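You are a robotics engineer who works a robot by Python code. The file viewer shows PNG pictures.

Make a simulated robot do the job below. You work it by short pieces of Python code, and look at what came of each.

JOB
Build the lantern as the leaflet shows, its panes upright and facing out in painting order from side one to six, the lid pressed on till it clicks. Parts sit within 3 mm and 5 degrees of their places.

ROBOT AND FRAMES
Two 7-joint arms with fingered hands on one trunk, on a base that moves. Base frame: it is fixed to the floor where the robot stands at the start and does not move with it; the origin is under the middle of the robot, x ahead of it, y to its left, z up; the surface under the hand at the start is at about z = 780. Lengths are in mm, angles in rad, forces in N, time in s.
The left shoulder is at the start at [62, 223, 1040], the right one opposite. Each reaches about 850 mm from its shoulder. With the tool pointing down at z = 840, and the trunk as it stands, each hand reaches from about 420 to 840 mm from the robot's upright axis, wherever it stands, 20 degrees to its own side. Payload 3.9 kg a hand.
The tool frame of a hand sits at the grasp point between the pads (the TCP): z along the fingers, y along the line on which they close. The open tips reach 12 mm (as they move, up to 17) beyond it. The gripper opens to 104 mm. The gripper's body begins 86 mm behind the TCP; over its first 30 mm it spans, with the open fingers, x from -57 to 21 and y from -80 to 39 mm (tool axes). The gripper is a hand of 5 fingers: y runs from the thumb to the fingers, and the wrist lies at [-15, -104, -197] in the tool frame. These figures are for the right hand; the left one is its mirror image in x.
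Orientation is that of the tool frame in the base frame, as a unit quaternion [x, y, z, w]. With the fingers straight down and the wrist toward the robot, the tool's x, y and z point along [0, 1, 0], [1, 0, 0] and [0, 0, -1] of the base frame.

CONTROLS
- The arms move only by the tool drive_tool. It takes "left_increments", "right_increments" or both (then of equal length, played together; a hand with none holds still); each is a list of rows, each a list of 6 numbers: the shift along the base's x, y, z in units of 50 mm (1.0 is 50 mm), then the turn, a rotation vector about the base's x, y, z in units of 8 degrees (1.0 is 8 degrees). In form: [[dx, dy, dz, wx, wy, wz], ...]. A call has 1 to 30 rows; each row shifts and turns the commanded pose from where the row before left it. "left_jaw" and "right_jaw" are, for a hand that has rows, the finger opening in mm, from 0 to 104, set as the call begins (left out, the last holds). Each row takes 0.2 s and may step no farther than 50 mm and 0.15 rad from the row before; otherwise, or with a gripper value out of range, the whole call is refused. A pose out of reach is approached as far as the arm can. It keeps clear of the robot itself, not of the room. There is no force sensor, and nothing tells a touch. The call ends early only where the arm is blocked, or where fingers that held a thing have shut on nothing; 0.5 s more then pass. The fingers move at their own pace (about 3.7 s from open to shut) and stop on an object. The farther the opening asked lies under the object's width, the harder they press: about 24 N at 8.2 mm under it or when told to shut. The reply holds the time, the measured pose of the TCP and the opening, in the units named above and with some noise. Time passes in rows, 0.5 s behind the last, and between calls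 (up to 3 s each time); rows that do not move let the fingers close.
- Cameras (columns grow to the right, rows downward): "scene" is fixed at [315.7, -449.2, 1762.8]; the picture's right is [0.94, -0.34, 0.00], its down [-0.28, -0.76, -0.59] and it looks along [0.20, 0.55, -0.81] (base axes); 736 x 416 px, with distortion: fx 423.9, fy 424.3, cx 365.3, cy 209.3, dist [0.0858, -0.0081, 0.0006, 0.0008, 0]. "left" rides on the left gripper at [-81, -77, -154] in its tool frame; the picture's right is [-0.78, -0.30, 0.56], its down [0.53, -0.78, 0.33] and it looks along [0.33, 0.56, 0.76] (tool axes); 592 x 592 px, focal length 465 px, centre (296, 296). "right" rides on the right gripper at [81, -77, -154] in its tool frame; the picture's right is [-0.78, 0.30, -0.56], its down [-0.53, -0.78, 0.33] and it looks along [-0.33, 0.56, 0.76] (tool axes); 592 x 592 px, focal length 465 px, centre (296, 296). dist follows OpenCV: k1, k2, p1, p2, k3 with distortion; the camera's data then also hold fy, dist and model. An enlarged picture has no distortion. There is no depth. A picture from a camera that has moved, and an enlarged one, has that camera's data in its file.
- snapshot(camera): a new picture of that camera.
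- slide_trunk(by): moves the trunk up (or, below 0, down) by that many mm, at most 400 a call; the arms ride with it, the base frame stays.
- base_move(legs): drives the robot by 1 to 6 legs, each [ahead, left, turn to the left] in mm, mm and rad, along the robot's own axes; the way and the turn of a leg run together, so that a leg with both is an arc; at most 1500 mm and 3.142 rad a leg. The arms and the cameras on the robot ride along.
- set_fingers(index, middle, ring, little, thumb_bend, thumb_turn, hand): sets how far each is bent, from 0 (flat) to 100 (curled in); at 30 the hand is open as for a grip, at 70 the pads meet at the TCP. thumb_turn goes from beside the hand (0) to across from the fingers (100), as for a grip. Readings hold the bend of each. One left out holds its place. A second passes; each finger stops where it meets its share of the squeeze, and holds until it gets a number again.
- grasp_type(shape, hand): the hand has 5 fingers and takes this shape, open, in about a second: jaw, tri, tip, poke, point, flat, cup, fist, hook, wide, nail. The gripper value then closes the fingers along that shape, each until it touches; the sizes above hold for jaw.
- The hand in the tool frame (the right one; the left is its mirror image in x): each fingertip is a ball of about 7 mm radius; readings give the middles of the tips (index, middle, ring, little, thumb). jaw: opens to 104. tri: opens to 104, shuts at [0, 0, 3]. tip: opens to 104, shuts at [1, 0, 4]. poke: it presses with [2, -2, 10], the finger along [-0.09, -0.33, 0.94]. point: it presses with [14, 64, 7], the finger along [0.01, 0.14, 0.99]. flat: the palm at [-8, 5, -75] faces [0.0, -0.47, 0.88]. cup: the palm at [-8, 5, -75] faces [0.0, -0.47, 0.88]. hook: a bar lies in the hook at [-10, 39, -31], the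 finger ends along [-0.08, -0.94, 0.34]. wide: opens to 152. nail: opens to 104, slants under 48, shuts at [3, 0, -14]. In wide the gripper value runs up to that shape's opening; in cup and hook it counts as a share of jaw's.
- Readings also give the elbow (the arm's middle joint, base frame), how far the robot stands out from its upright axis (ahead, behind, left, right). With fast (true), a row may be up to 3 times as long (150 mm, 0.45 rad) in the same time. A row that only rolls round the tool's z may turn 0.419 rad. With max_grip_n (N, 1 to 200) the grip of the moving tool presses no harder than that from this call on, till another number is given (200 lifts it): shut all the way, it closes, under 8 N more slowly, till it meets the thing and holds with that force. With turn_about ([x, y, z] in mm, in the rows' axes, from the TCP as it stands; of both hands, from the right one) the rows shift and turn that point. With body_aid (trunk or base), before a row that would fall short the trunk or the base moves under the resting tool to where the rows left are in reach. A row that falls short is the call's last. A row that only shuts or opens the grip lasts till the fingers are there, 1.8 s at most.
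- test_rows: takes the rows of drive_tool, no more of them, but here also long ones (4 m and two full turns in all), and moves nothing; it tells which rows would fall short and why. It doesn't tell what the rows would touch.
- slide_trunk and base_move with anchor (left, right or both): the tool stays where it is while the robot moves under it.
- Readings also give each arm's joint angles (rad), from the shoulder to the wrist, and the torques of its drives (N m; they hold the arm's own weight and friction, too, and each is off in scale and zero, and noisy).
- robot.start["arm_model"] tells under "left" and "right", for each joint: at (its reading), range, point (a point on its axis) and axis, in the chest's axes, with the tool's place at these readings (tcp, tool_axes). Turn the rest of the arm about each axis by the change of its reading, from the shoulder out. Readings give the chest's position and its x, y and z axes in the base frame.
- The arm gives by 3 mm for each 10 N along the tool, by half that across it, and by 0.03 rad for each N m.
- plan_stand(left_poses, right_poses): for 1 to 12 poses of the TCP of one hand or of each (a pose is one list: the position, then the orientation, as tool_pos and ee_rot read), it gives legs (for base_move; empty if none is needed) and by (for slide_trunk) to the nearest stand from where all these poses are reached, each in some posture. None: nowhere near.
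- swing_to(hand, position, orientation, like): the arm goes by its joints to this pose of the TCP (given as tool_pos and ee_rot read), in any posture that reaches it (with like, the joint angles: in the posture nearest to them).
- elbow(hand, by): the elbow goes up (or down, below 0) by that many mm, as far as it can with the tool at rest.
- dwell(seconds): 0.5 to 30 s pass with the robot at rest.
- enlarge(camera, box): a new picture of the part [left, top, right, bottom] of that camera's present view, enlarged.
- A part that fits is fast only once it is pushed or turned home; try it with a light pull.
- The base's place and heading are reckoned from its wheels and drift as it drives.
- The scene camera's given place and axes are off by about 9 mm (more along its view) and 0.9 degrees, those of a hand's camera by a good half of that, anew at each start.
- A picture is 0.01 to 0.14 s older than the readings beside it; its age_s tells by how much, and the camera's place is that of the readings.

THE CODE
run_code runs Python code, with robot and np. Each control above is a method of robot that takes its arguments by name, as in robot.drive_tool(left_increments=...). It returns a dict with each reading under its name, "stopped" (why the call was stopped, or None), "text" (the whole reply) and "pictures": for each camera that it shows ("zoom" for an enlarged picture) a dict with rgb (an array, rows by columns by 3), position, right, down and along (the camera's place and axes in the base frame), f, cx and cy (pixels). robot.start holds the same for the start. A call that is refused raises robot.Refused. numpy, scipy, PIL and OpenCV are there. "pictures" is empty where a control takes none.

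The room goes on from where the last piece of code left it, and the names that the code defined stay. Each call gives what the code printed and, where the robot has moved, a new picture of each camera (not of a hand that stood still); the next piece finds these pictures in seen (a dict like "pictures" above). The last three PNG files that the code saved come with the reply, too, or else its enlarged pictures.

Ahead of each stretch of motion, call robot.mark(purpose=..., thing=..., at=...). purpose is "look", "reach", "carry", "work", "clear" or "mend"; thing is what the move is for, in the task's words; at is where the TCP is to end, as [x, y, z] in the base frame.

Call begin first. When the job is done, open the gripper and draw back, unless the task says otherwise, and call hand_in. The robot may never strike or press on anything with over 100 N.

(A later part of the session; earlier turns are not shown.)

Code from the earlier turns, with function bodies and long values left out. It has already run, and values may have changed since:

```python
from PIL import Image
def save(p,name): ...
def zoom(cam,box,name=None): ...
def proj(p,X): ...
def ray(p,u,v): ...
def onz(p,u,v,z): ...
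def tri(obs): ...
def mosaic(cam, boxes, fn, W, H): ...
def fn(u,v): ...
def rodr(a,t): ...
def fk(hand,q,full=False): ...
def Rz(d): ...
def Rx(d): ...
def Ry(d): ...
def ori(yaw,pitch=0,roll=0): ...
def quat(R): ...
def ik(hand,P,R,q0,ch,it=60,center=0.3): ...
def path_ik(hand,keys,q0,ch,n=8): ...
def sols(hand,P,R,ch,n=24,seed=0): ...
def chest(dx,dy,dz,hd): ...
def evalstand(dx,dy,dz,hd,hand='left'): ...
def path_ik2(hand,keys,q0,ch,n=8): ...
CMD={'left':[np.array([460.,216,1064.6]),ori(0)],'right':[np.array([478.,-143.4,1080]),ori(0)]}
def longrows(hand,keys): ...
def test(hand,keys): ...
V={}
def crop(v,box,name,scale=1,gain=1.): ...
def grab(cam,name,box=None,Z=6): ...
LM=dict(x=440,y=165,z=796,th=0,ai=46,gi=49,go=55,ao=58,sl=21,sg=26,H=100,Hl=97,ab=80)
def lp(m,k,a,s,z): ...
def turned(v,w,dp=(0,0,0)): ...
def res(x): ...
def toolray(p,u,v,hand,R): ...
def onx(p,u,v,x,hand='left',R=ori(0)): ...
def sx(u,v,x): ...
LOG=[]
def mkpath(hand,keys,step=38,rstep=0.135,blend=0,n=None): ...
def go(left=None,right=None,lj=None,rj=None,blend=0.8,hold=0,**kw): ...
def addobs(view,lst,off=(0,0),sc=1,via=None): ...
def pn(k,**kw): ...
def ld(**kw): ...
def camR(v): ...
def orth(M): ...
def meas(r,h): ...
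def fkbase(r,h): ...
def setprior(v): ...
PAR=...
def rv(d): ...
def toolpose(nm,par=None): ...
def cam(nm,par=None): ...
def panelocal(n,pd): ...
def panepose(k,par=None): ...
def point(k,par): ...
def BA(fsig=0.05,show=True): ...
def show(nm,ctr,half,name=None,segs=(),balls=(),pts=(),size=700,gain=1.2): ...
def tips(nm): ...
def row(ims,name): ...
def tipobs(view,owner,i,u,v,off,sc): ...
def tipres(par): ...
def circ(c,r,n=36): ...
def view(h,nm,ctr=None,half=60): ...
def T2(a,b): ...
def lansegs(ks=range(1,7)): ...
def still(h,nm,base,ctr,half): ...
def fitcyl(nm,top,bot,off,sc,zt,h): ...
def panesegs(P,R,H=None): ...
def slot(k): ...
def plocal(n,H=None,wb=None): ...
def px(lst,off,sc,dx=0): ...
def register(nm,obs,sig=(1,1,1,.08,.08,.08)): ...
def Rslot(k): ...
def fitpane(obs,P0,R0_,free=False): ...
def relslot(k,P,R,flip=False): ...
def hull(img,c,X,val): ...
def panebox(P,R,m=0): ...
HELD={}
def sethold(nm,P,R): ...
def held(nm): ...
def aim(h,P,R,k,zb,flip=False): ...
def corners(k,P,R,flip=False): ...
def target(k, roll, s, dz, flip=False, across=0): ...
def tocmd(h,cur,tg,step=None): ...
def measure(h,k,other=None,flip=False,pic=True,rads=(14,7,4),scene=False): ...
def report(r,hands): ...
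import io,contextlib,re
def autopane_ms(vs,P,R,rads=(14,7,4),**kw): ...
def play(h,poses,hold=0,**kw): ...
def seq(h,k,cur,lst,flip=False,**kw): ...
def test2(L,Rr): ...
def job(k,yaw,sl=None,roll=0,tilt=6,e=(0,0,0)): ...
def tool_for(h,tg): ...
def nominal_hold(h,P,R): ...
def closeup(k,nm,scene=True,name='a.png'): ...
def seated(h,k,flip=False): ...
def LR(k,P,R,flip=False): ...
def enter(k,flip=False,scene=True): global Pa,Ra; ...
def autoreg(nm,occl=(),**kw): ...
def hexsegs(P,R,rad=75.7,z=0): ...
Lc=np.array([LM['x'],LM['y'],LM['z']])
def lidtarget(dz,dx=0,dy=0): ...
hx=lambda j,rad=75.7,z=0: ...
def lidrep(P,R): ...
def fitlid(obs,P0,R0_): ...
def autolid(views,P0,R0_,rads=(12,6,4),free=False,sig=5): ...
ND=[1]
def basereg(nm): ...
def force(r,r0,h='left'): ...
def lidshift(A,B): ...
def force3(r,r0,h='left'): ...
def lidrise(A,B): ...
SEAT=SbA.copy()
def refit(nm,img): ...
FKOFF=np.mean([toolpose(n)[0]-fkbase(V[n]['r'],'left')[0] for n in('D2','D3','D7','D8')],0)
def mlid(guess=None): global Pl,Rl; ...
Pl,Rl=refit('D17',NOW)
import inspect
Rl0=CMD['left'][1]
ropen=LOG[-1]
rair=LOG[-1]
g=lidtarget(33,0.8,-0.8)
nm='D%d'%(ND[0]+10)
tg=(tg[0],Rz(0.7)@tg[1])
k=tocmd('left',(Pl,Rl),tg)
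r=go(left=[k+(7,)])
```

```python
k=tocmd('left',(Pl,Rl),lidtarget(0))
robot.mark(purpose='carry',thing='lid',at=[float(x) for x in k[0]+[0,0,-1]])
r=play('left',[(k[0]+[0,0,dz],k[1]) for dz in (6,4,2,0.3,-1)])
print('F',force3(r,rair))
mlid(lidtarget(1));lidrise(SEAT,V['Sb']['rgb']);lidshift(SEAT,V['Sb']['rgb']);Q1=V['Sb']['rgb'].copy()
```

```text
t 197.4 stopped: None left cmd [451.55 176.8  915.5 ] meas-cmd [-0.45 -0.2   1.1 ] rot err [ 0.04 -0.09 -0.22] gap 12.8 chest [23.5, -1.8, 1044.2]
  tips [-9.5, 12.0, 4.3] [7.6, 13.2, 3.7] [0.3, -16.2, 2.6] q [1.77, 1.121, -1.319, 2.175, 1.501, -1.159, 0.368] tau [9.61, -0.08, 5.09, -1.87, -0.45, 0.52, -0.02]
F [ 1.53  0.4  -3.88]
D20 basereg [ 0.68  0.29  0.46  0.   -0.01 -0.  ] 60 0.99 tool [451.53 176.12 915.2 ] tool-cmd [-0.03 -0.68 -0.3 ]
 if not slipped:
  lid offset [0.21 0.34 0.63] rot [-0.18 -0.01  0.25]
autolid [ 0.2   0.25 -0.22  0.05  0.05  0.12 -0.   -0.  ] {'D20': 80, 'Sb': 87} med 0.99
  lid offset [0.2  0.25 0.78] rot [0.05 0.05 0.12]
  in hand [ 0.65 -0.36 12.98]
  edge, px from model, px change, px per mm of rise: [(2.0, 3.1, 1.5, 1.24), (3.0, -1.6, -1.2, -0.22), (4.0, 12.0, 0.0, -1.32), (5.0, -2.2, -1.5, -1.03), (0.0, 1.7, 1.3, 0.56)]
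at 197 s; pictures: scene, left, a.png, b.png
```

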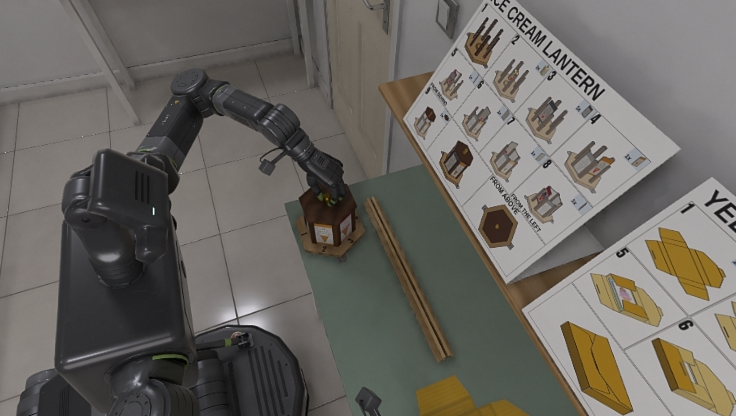

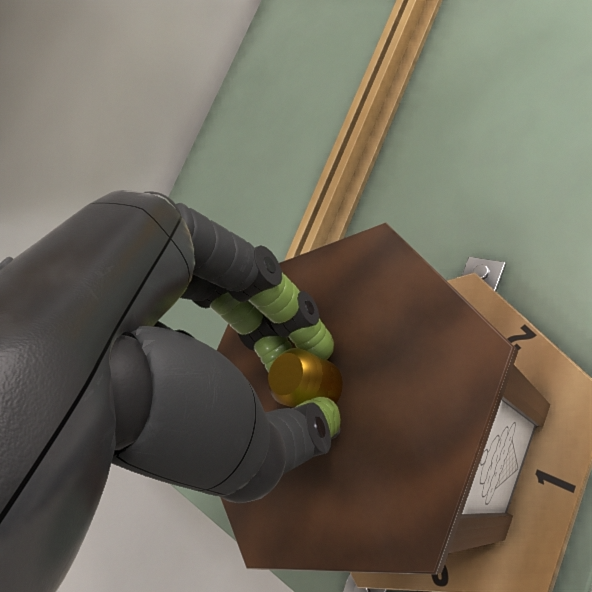

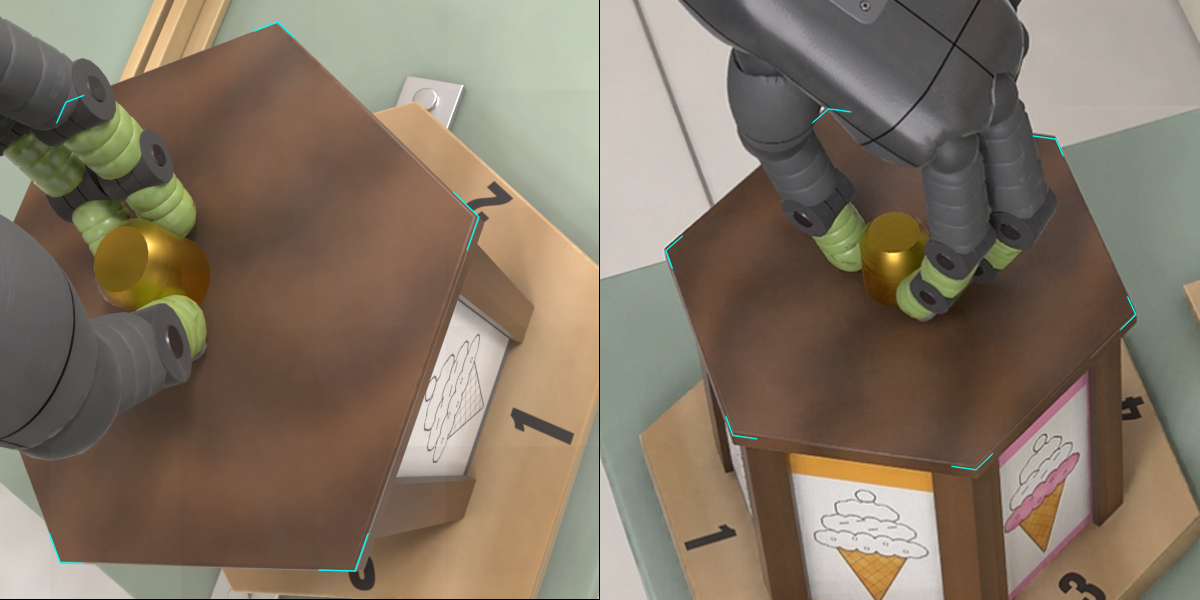

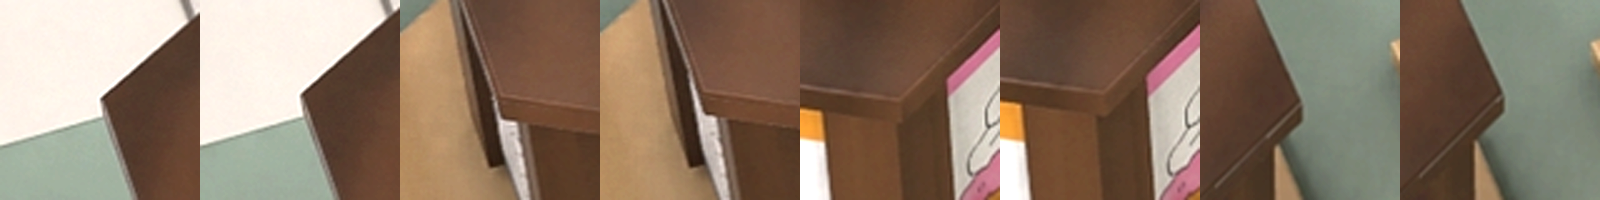

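```python
robot.mark(purpose='work',thing='lid',at=[float(x) for x in k[0]+[0.6,0,-8]])
r=play('left',[(k[0]+[-0.08*dz,0,dz],k[1]) for dz in (-3,-5,-7,-8)])
print('F',force3(r,rair))
mlid(lidtarget(0.5));lidrise(SEAT,V['Sb']['rgb']);lidshift(SEAT,V['Sb']['rgb']);Q2=V['Sb']['rgb'].copy()
```

```text
t 198.4 stopped: None left cmd [452.19 176.8  908.5 ] meas-cmd [ 1.21 -1.3   7.8 ] rot err [ 0.03 -0.34 -0.07] gap 13.3 chest [22.3, 0.8, 1045.6]
  tips [-9.5, 12.0, 4.3] [8.7, 12.6, 3.7] [0.3, -16.2, 2.6] q [1.765, 1.121, -1.319, 2.175, 1.492, -1.154, 0.37] tau [5.71, -0.12, 1.77, -0.9, 0.05, -0.06, -0.03]
F [  1.25  -1.62 -12.98]
D21 basereg [ 0.27  0.23 -0.08  0.   -0.   -0.  ] 18 1.32 tool [451.47 178.75 915.36] tool-cmd [-0.73  1.95  6.86]
 if not slipped:
  lid offset [0.2  2.86 0.94] rot [-0.   -0.25  0.25]
autolid [ 0.24  2.94  1.05  0.02  0.06  0.13  0.   -0.  ] {'D21': 80, 'Sb': 79} med 0.44
  lid offset [0.24 2.94 1.55] rot [0.02 0.06 0.13]
  in hand [ 0.73 -0.37 12.37]
  edge, px from model, px change, px per mm of rise: [(2.0, 2.6, 1.0, 1.24), (3.0, -1.6, -1.2, -0.22), (4.0, -2.4, -14.4, -1.32), (5.0, -1.8, -1.1, -1.03), (0.0, 1.6, 1.2, 0.56)]
at 198 s; pictures: scene, a.png, b.png
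```

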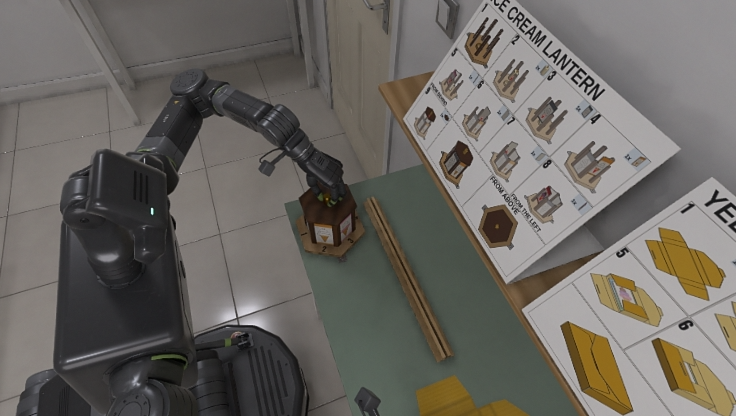

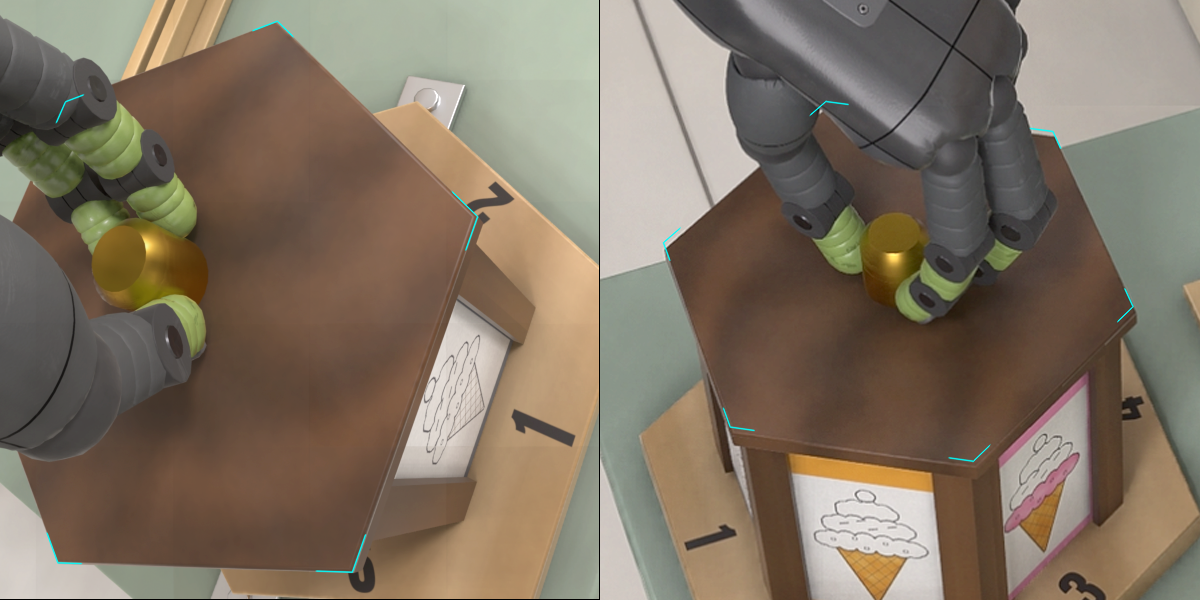

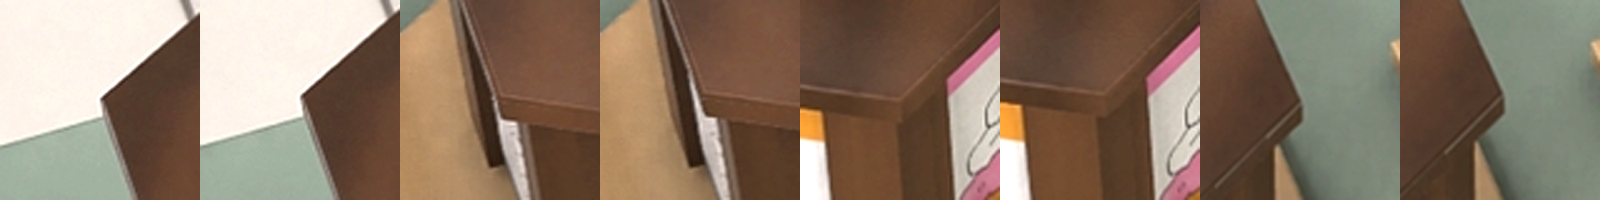

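```python
def mlid2(P0,guess,new=True):
    global Pl,Rl
    if new:
        ND[0]+=1
    nm='D%d'%(ND[0]+10)
    if new:
        view('left',nm,Lc+[0,0,80],130);view('scene','Sb',Lc+[0,0,90],110)
    V[nm]['P0']=np.array(P0,float);PAR['v'+nm]=np.zeros(6);sethold(nm,*guess);basereg(nm)
    Pl,Rl=autolid([nm,'Sb'],*guess,rads=(30,16,8,4,4));sethold(nm,Pl,Rl);print('  in hand',HELD['left'][0])
    with contextlib.redirect_stdout(io.StringIO()):
        row([show(nm,(2400,2400),1150,segs=hexsegs(Pl,Rl),size=600),show('Sb',Lc+[0,0,100],95,segs=hexsegs(Pl,Rl),size=600,gain=1.7)],'a.png')
mlid2([451.5,176.1,914.3],lidtarget(0.5),new=False)
robot.mark(purpose='work',thing='lid',at=[float(x) for x in k[0]+[1.6,0,-21]])
r=play('left',[(k[0]+[-0.08*dz,0,dz],k[1]) for dz in (-11,-15,-18,-21)])
print('F',force3(r,rair))
mlid2([451.3,176.1,913.3],lidtarget(0.5));lidrise(SEAT,V['Sb']['rgb']);lidshift(SEAT,V['Sb']['rgb']);Q3=V['Sb']['rgb'].copy()
```

```text
D21 basereg [-0.   -0.09  0.27 -0.   -0.01 -0.  ] 59 1.21 tool [451.5  176.01 914.57] tool-cmd [-0.7  -0.79  6.07]
autolid [ 0.25  0.23  0.34 -0.01  0.08  0.16 -0.   -0.  ] {'D21': 80, 'Sb': 88} med 0.84
  lid offset [0.25 0.23 0.84] rot [-0.01  0.08  0.16]
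  in hand [ 0.74 -0.39 12.29]
t 199.4 stopped: None left cmd [453.23 176.8  895.5 ] meas-cmd [-1.63 -1.7  18.5 ] rot err [ 0.17 -0.65 -0.07] gap 13.8 chest [20.8, -0.6, 1046.6]
  tips [-9.5, 12.0, 4.3] [8.7, 12.6, 3.7] [0.2, -16.3, 1.8] q [1.754, 1.117, -1.319, 2.171, 1.484, -1.147, 0.368] tau [-1.67, -2.24, -5.26, -0.39, -0.13, -1.16, -0.18]
F [  6.79  -5.82 -34.09]
D22 basereg [ 0.03 -0.2   0.03  0.   -0.01  0.  ] 58 0.99 tool [451.33 175.9  913.33] tool-cmd [-1.91 -0.89 17.83]
autolid [-0.04  0.01 -0.34  0.04  0.09  0.17 -0.   -0.  ] {'D22': 78, 'Sb': 90} med 0.6
  lid offset [-0.04  0.01  0.16] rot [0.04 0.09 0.17]
  in hand [ 0.54 -0.43 11.73]
  edge, px from model, px change, px per mm of rise: [(2.0, 1.3, -0.3, 1.24), (3.0, -0.5, -0.1, -0.22), (4.0, 12.0, 0.0, -1.32), (5.0, -0.6, 0.1, -1.03), (0.0, 0.4, 0.0, 0.56)]
at 199 s; pictures: scene, a.png, b.png
```

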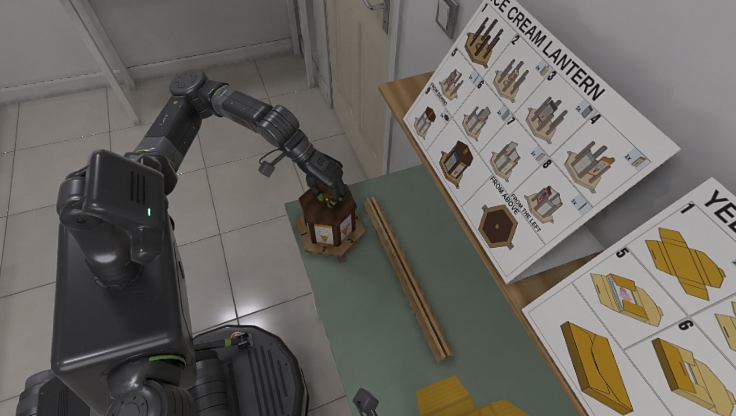

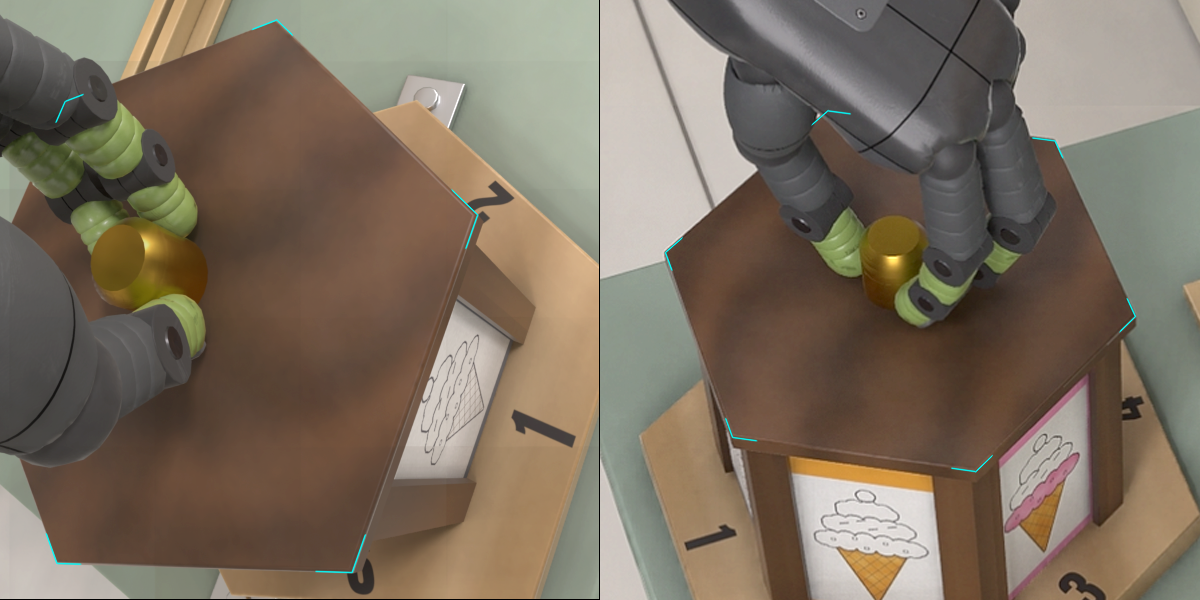

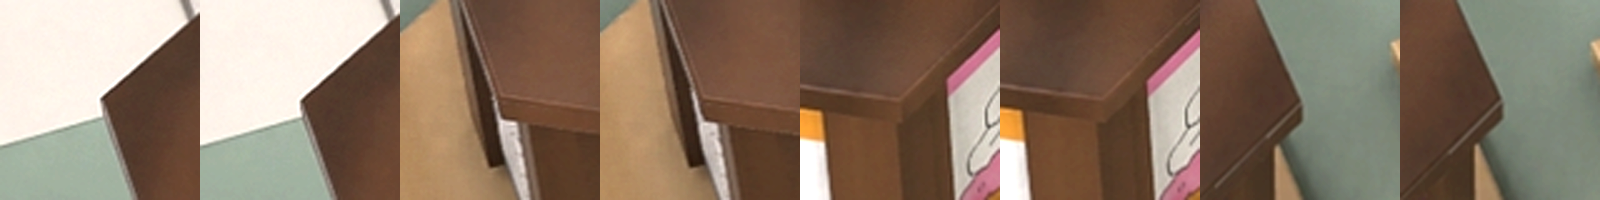

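```python
HOME=Q3
robot.mark(purpose='work',thing='lid (light check pull)',at=[451.2,176.8,917])
r=play('left',[(np.array([x,176.8,z]),k[1]) for x,z in ((452.8,900),(452.3,905),(451.8,909.5),(451.4,912.5),(451.3,914.2),(451.2,915.2))])
print('F vs carrying',force3(r,rair),'true',fkbase(r,'left')[0]+FKOFF)
view('scene','Sb',Lc+[0,0,90],110);lidrise(HOME,V['Sb']['rgb'])
```

```text
t 201.0 stopped: None left cmd [451.2 176.8 915.2] meas-cmd [ 1.3 -0.2  0.4] rot err [ 0.04 -0.09 -0.07] gap 13.6 chest [23.8, -0.5, 1045.3]
  tips [-10.1, 12.7, 4.0] [8.7, 12.6, 3.7] [-0.4, -15.6, 1.7] q [1.759, 1.121, -1.311, 2.176, 1.497, -1.161, 0.368] tau [10.37, 1.28, 6.09, -1.76, -0.55, 0.55, 0.03]
F vs carrying [ 0.56  1.8  -0.72] true [450.92 177.29 914.23]
  edge, px from model, px change, px per mm of rise: [(2.0, 1.3, 0.0, 1.24), (3.0, -0.5, 0.0, -0.22), (4.0, 12.0, 0.0, -1.32), (5.0, -0.6, 0.0, -1.03), (0.0, 0.3, -0.1, 0.56)]
at 201 s; pictures: scene, right, 2264_zoom.png, 2265_zoom.png
```

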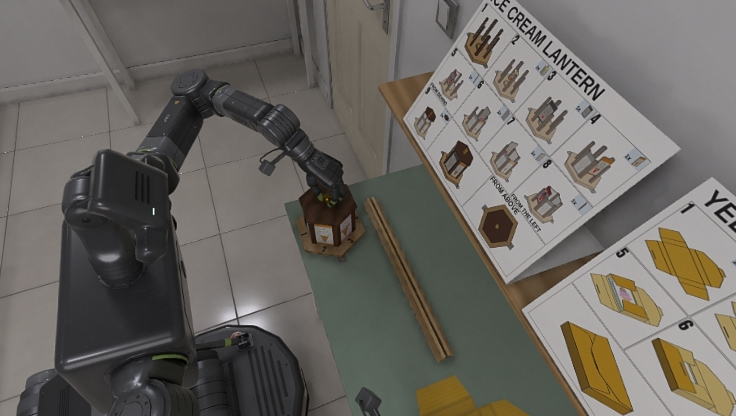

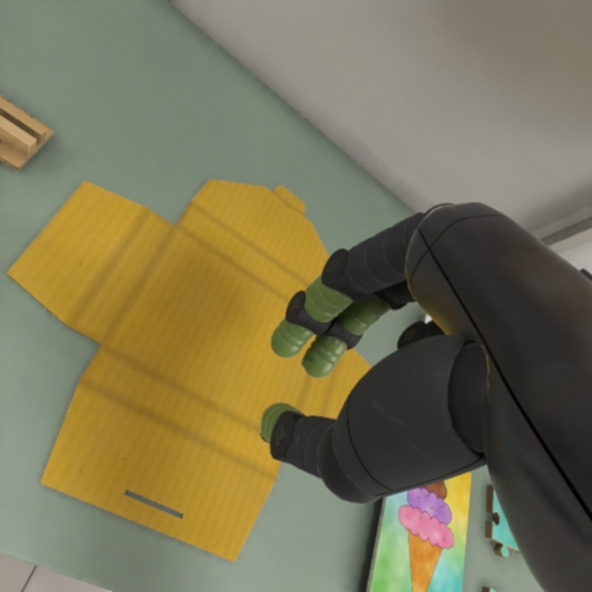

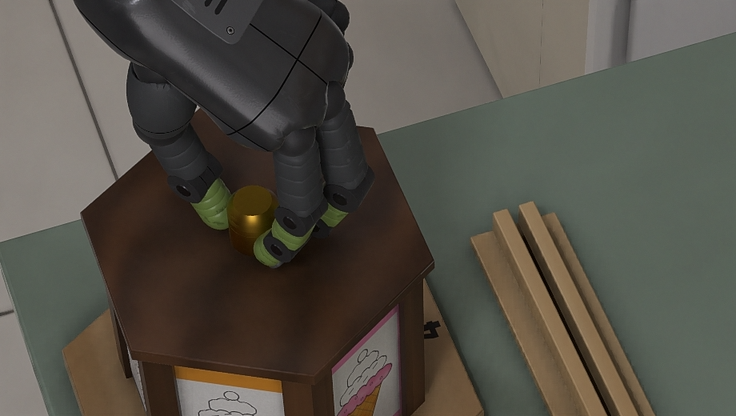

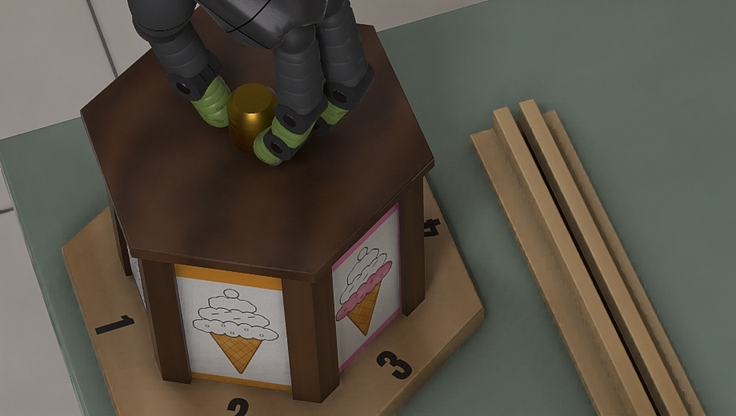

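```python
r=play('left',[(np.array([451.2,176.6,z]),k[1]) for z in (916.2,917.2)])
print('F vs carrying',force3(r,rair),'true',fkbase(r,'left')[0]+FKOFF)
view('scene','Sb',Lc+[0,0,90],110);lidrise(HOME,V['Sb']['rgb']);lidshift(HOME,V['Sb']['rgb'])
```

```text
t 201.5 stopped: None left cmd [451.2 176.6 917.2] meas-cmd [ 1.1  0.2 -1.3] rot err [ 0.14 -0.04 -0.07] gap 13.6 chest [24.0, -0.5, 1045.3]
  tips [-9.1, 11.9, 4.2] [8.7, 12.6, 3.7] [-0.4, -15.6, 1.7] q [1.759, 1.121, -1.309, 2.176, 1.499, -1.162, 0.368] tau [12.37, 0.44, 7.42, -2.36, -0.47, 0.53, 0.04]
F vs carrying [-0.83  3.35  3.55] true [450.86 177.15 914.75]
  edge, px from model, px change, px per mm of rise: [(2.0, 1.3, 0.0, 1.24), (3.0, -0.5, 0.0, -0.22), (4.0, 12.0, 0.0, -1.32), (5.0, -0.6, 0.0, -1.03), (0.0, 0.3, -0.1, 0.56)]
at 202 s; pictures: scene, b.png
```

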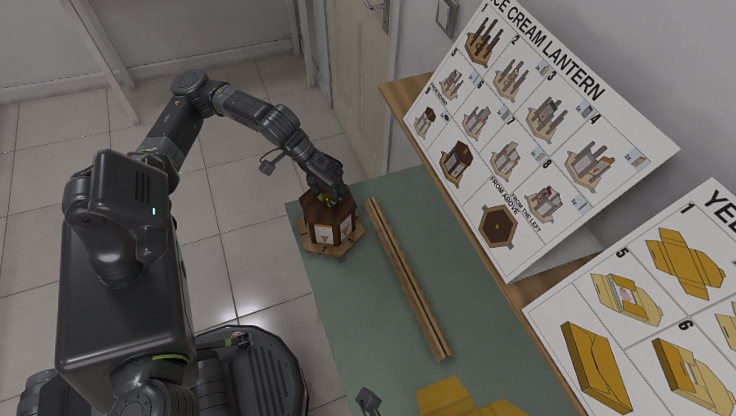

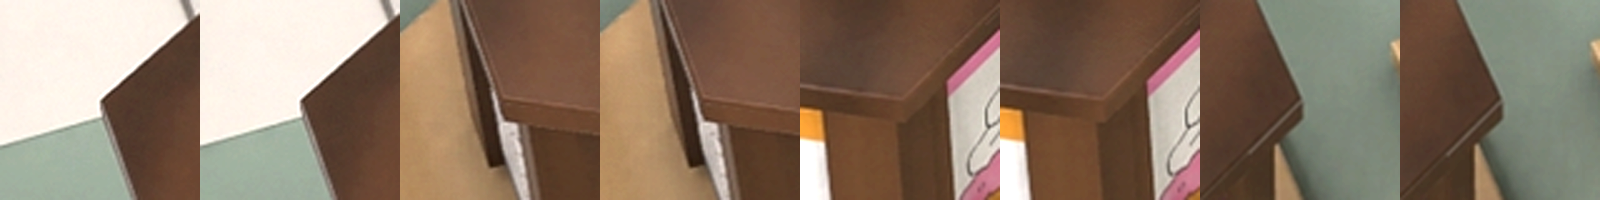

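```python
robot.mark(purpose='clear',thing='lid',at=[415,270,1030])
r=play('left',[(np.array([451.2,176.5,z]),k[1]) for z in (916.0,915.8)],hold=3,left_jaw=44)
if r['left_finger_gap']>30:
    keys=[(np.array([451.,177,965]),None,18),(np.array([415.,270,1030]),None)]
    test('left',keys)
    r=go(left=keys)
view('scene','Sb',Lc+[0,0,70],130);lidrise(HOME,V['Sb']['rgb'])
show('Sb',Lc+[0,0,65],115,'c.png',size=900,gain=1.4)
```

```text
t 203.0 stopped: None left cmd [451.2 176.5 915.8] meas-cmd [ 1.6 -0.7  0. ] rot err [ 0.14 -0.04 -0.07] gap 43.6 chest [23.8, -0.2, 1045.4]
  tips [-8.7, 29.0, 3.5] [9.4, 28.1, 3.4] [0.0, -30.6, 2.7] q [1.759, 1.119, -1.309, 2.176, 1.497, -1.164, 0.372] tau [10.47, -0.51, 5.81, -1.25, -0.18, 0.72, 0.1]
Traceback (most recent call last):
  File "code125", line 5, in <module>
    test('left',keys)
    ~~~~^^^^^^^^^^^^^
  File "code14", line 10, in test
    return robot.test_rows(**{hand+'_increments':longrows(hand,keys)})
                                                 ~~~~~~~~^^^^^^^^^^^
  File "code14", line 5, in longrows
    for P1,R1 in keys:
        ^^^^^
ValueError: too many values to unpack (expected 2)
at 203 s; pictures: scene, left
```

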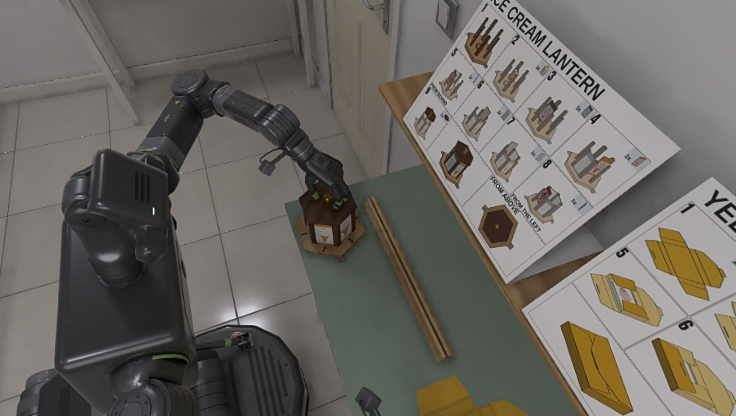

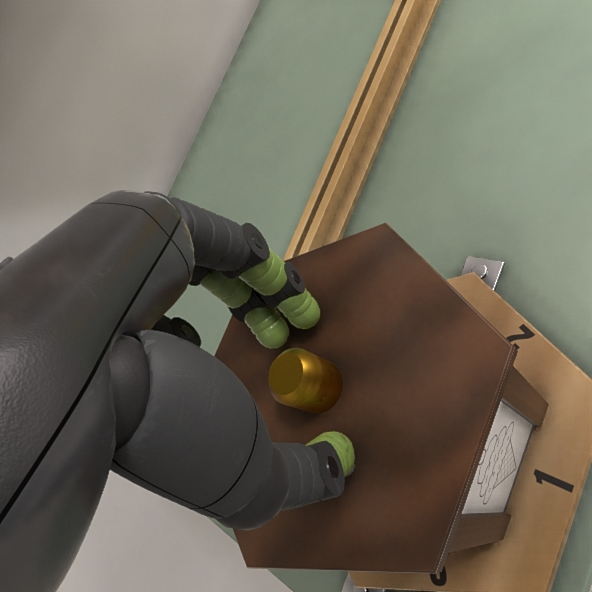

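```python
Rk=CMD['left'][1]
t_=test('left',[(np.array([451.,177,965]),Rk),(np.array([420.,270,1020]),Rk)]);print(t_['text'])
```

```text
every row is in reach
left fingertips at the last pose, as now bent (base frame): [[436.0, 243.0, 1017.0], [448.0, 257.0, 1017.0], [431.0, 293.0, 1078.0], [438.0, 302.0, 1083.0], [398.0, 289.0, 1017.0]]
at 203 s; pictures: scene
```

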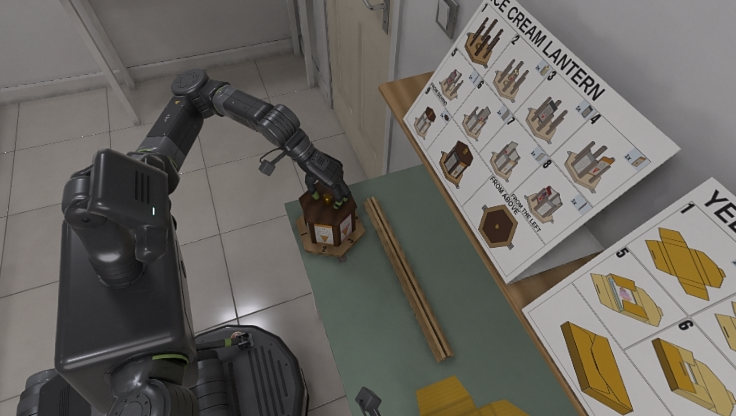

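```python
robot.mark(purpose='clear',thing='lid',at=[420,270,1020])
r=go(left=[(np.array([451.,177,965]),None,18),(np.array([420.,270,1020]),None)])
view('scene','Sb',Lc+[0,0,70],130);lidrise(HOME,V['Sb']['rgb'])
show('Sb',Lc+[0,0,65],115,'c.png',size=900,gain=1.4)
z=robot.enlarge(camera='scene',box=[410,0,690,290]);Image.fromarray(z['pictures']['zoom']['rgb']).save('b.png')
s=robot.snapshot(camera='scene')['pictures']['scene']['rgb']
Image.fromarray(np.vstack([robot.start['pictures']['scene']['rgb'],s])).save('a.png')
```

```text
t 205.0 stopped: None left cmd [ 420.  270. 1020.] meas-cmd [-0.7 -0.5  0.7] rot err [ 0.04 -0.09 -0.07] gap 43.7 chest [23.4, -0.0, 1047.5]
  tips [-8.7, 29.0, 3.5] [9.4, 28.1, 3.4] [0.0, -30.6, 2.7] q [1.923, 1.316, -1.133, 2.053, 1.854, -1.414, 0.099] tau [8.79, -2.15, 5.05, -2.43, -0.06, 0.67, 0.14]
  edge, px from model, px change, px per mm of rise: [(2.0, 1.3, 0.0, 1.24), (3.0, -0.3, 0.2, -0.22), (4.0, 12.0, 0.0, -1.32), (5.0, -0.6, 0.0, -1.03), (0.0, 0.4, 0.0, 0.56)]
Sb c.png off (1708, 1009) scale 1.71
at 205 s; pictures: scene, left, c.png, b.png, a.png
```

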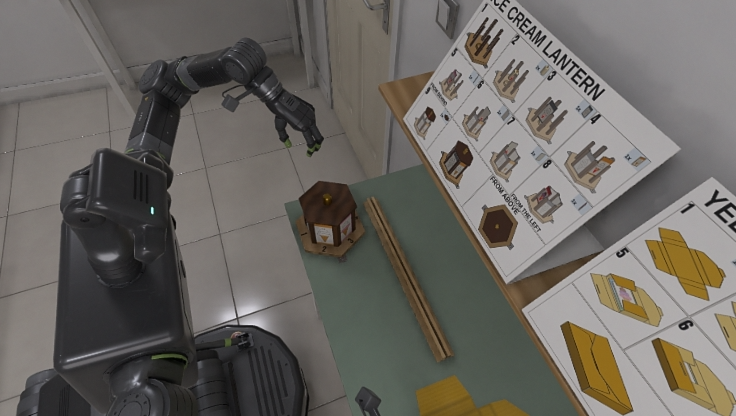

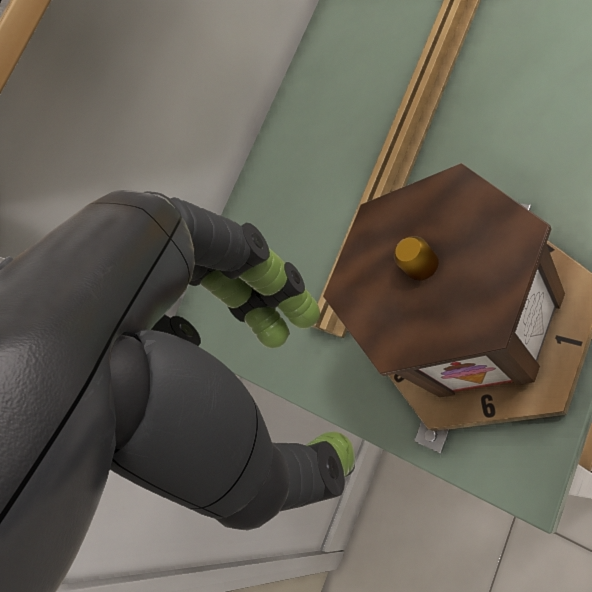

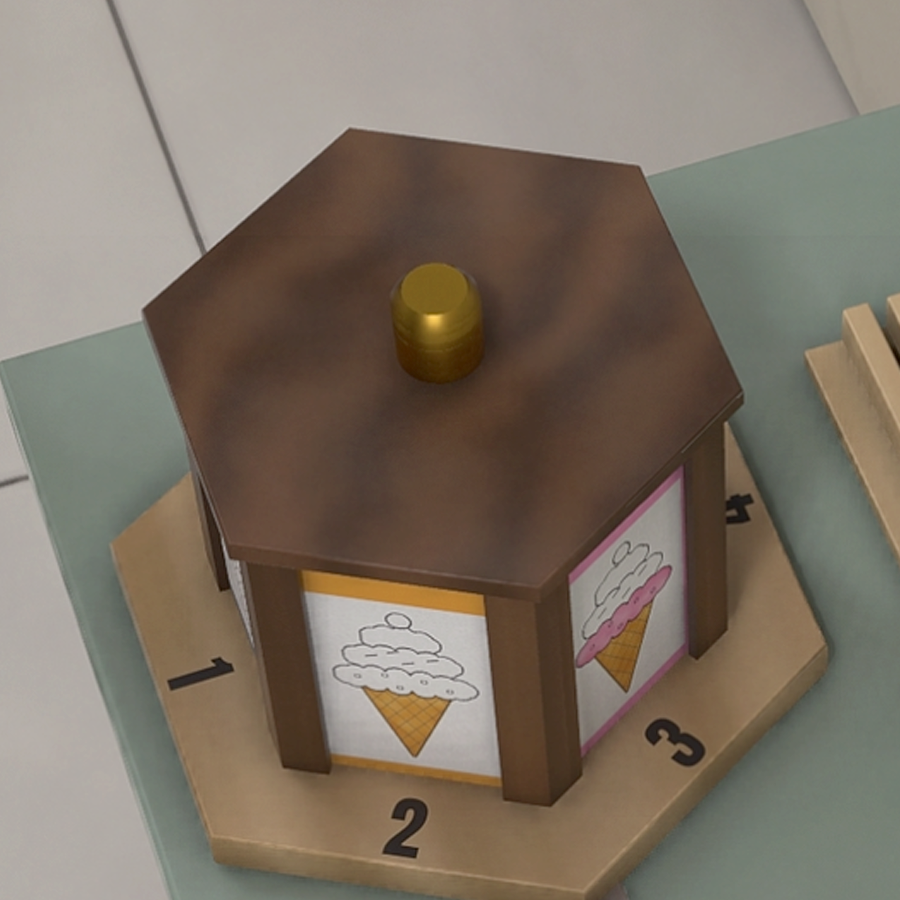

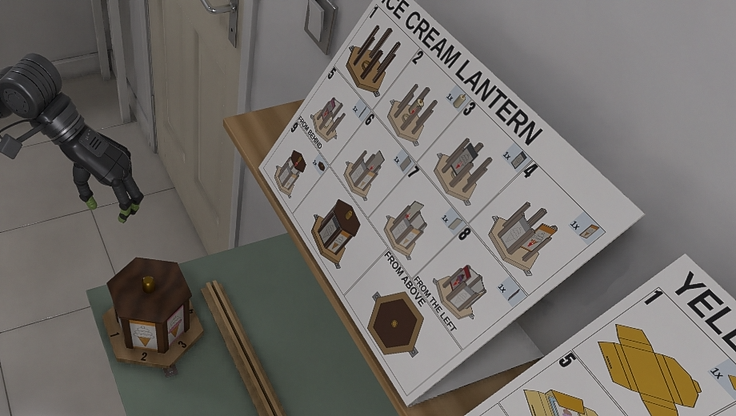

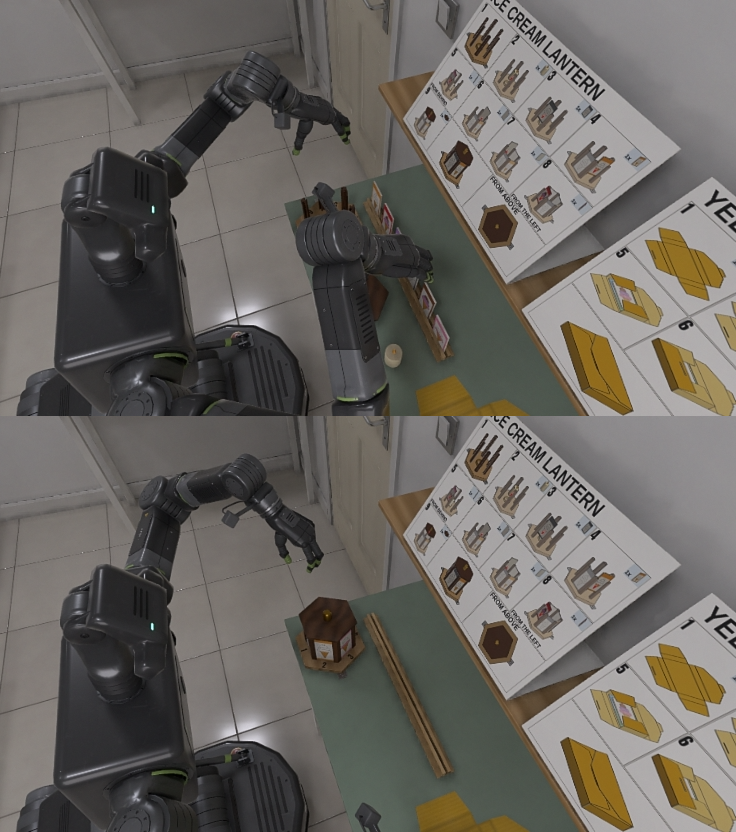

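Request:
hand_in()

```text
Handed in.
```

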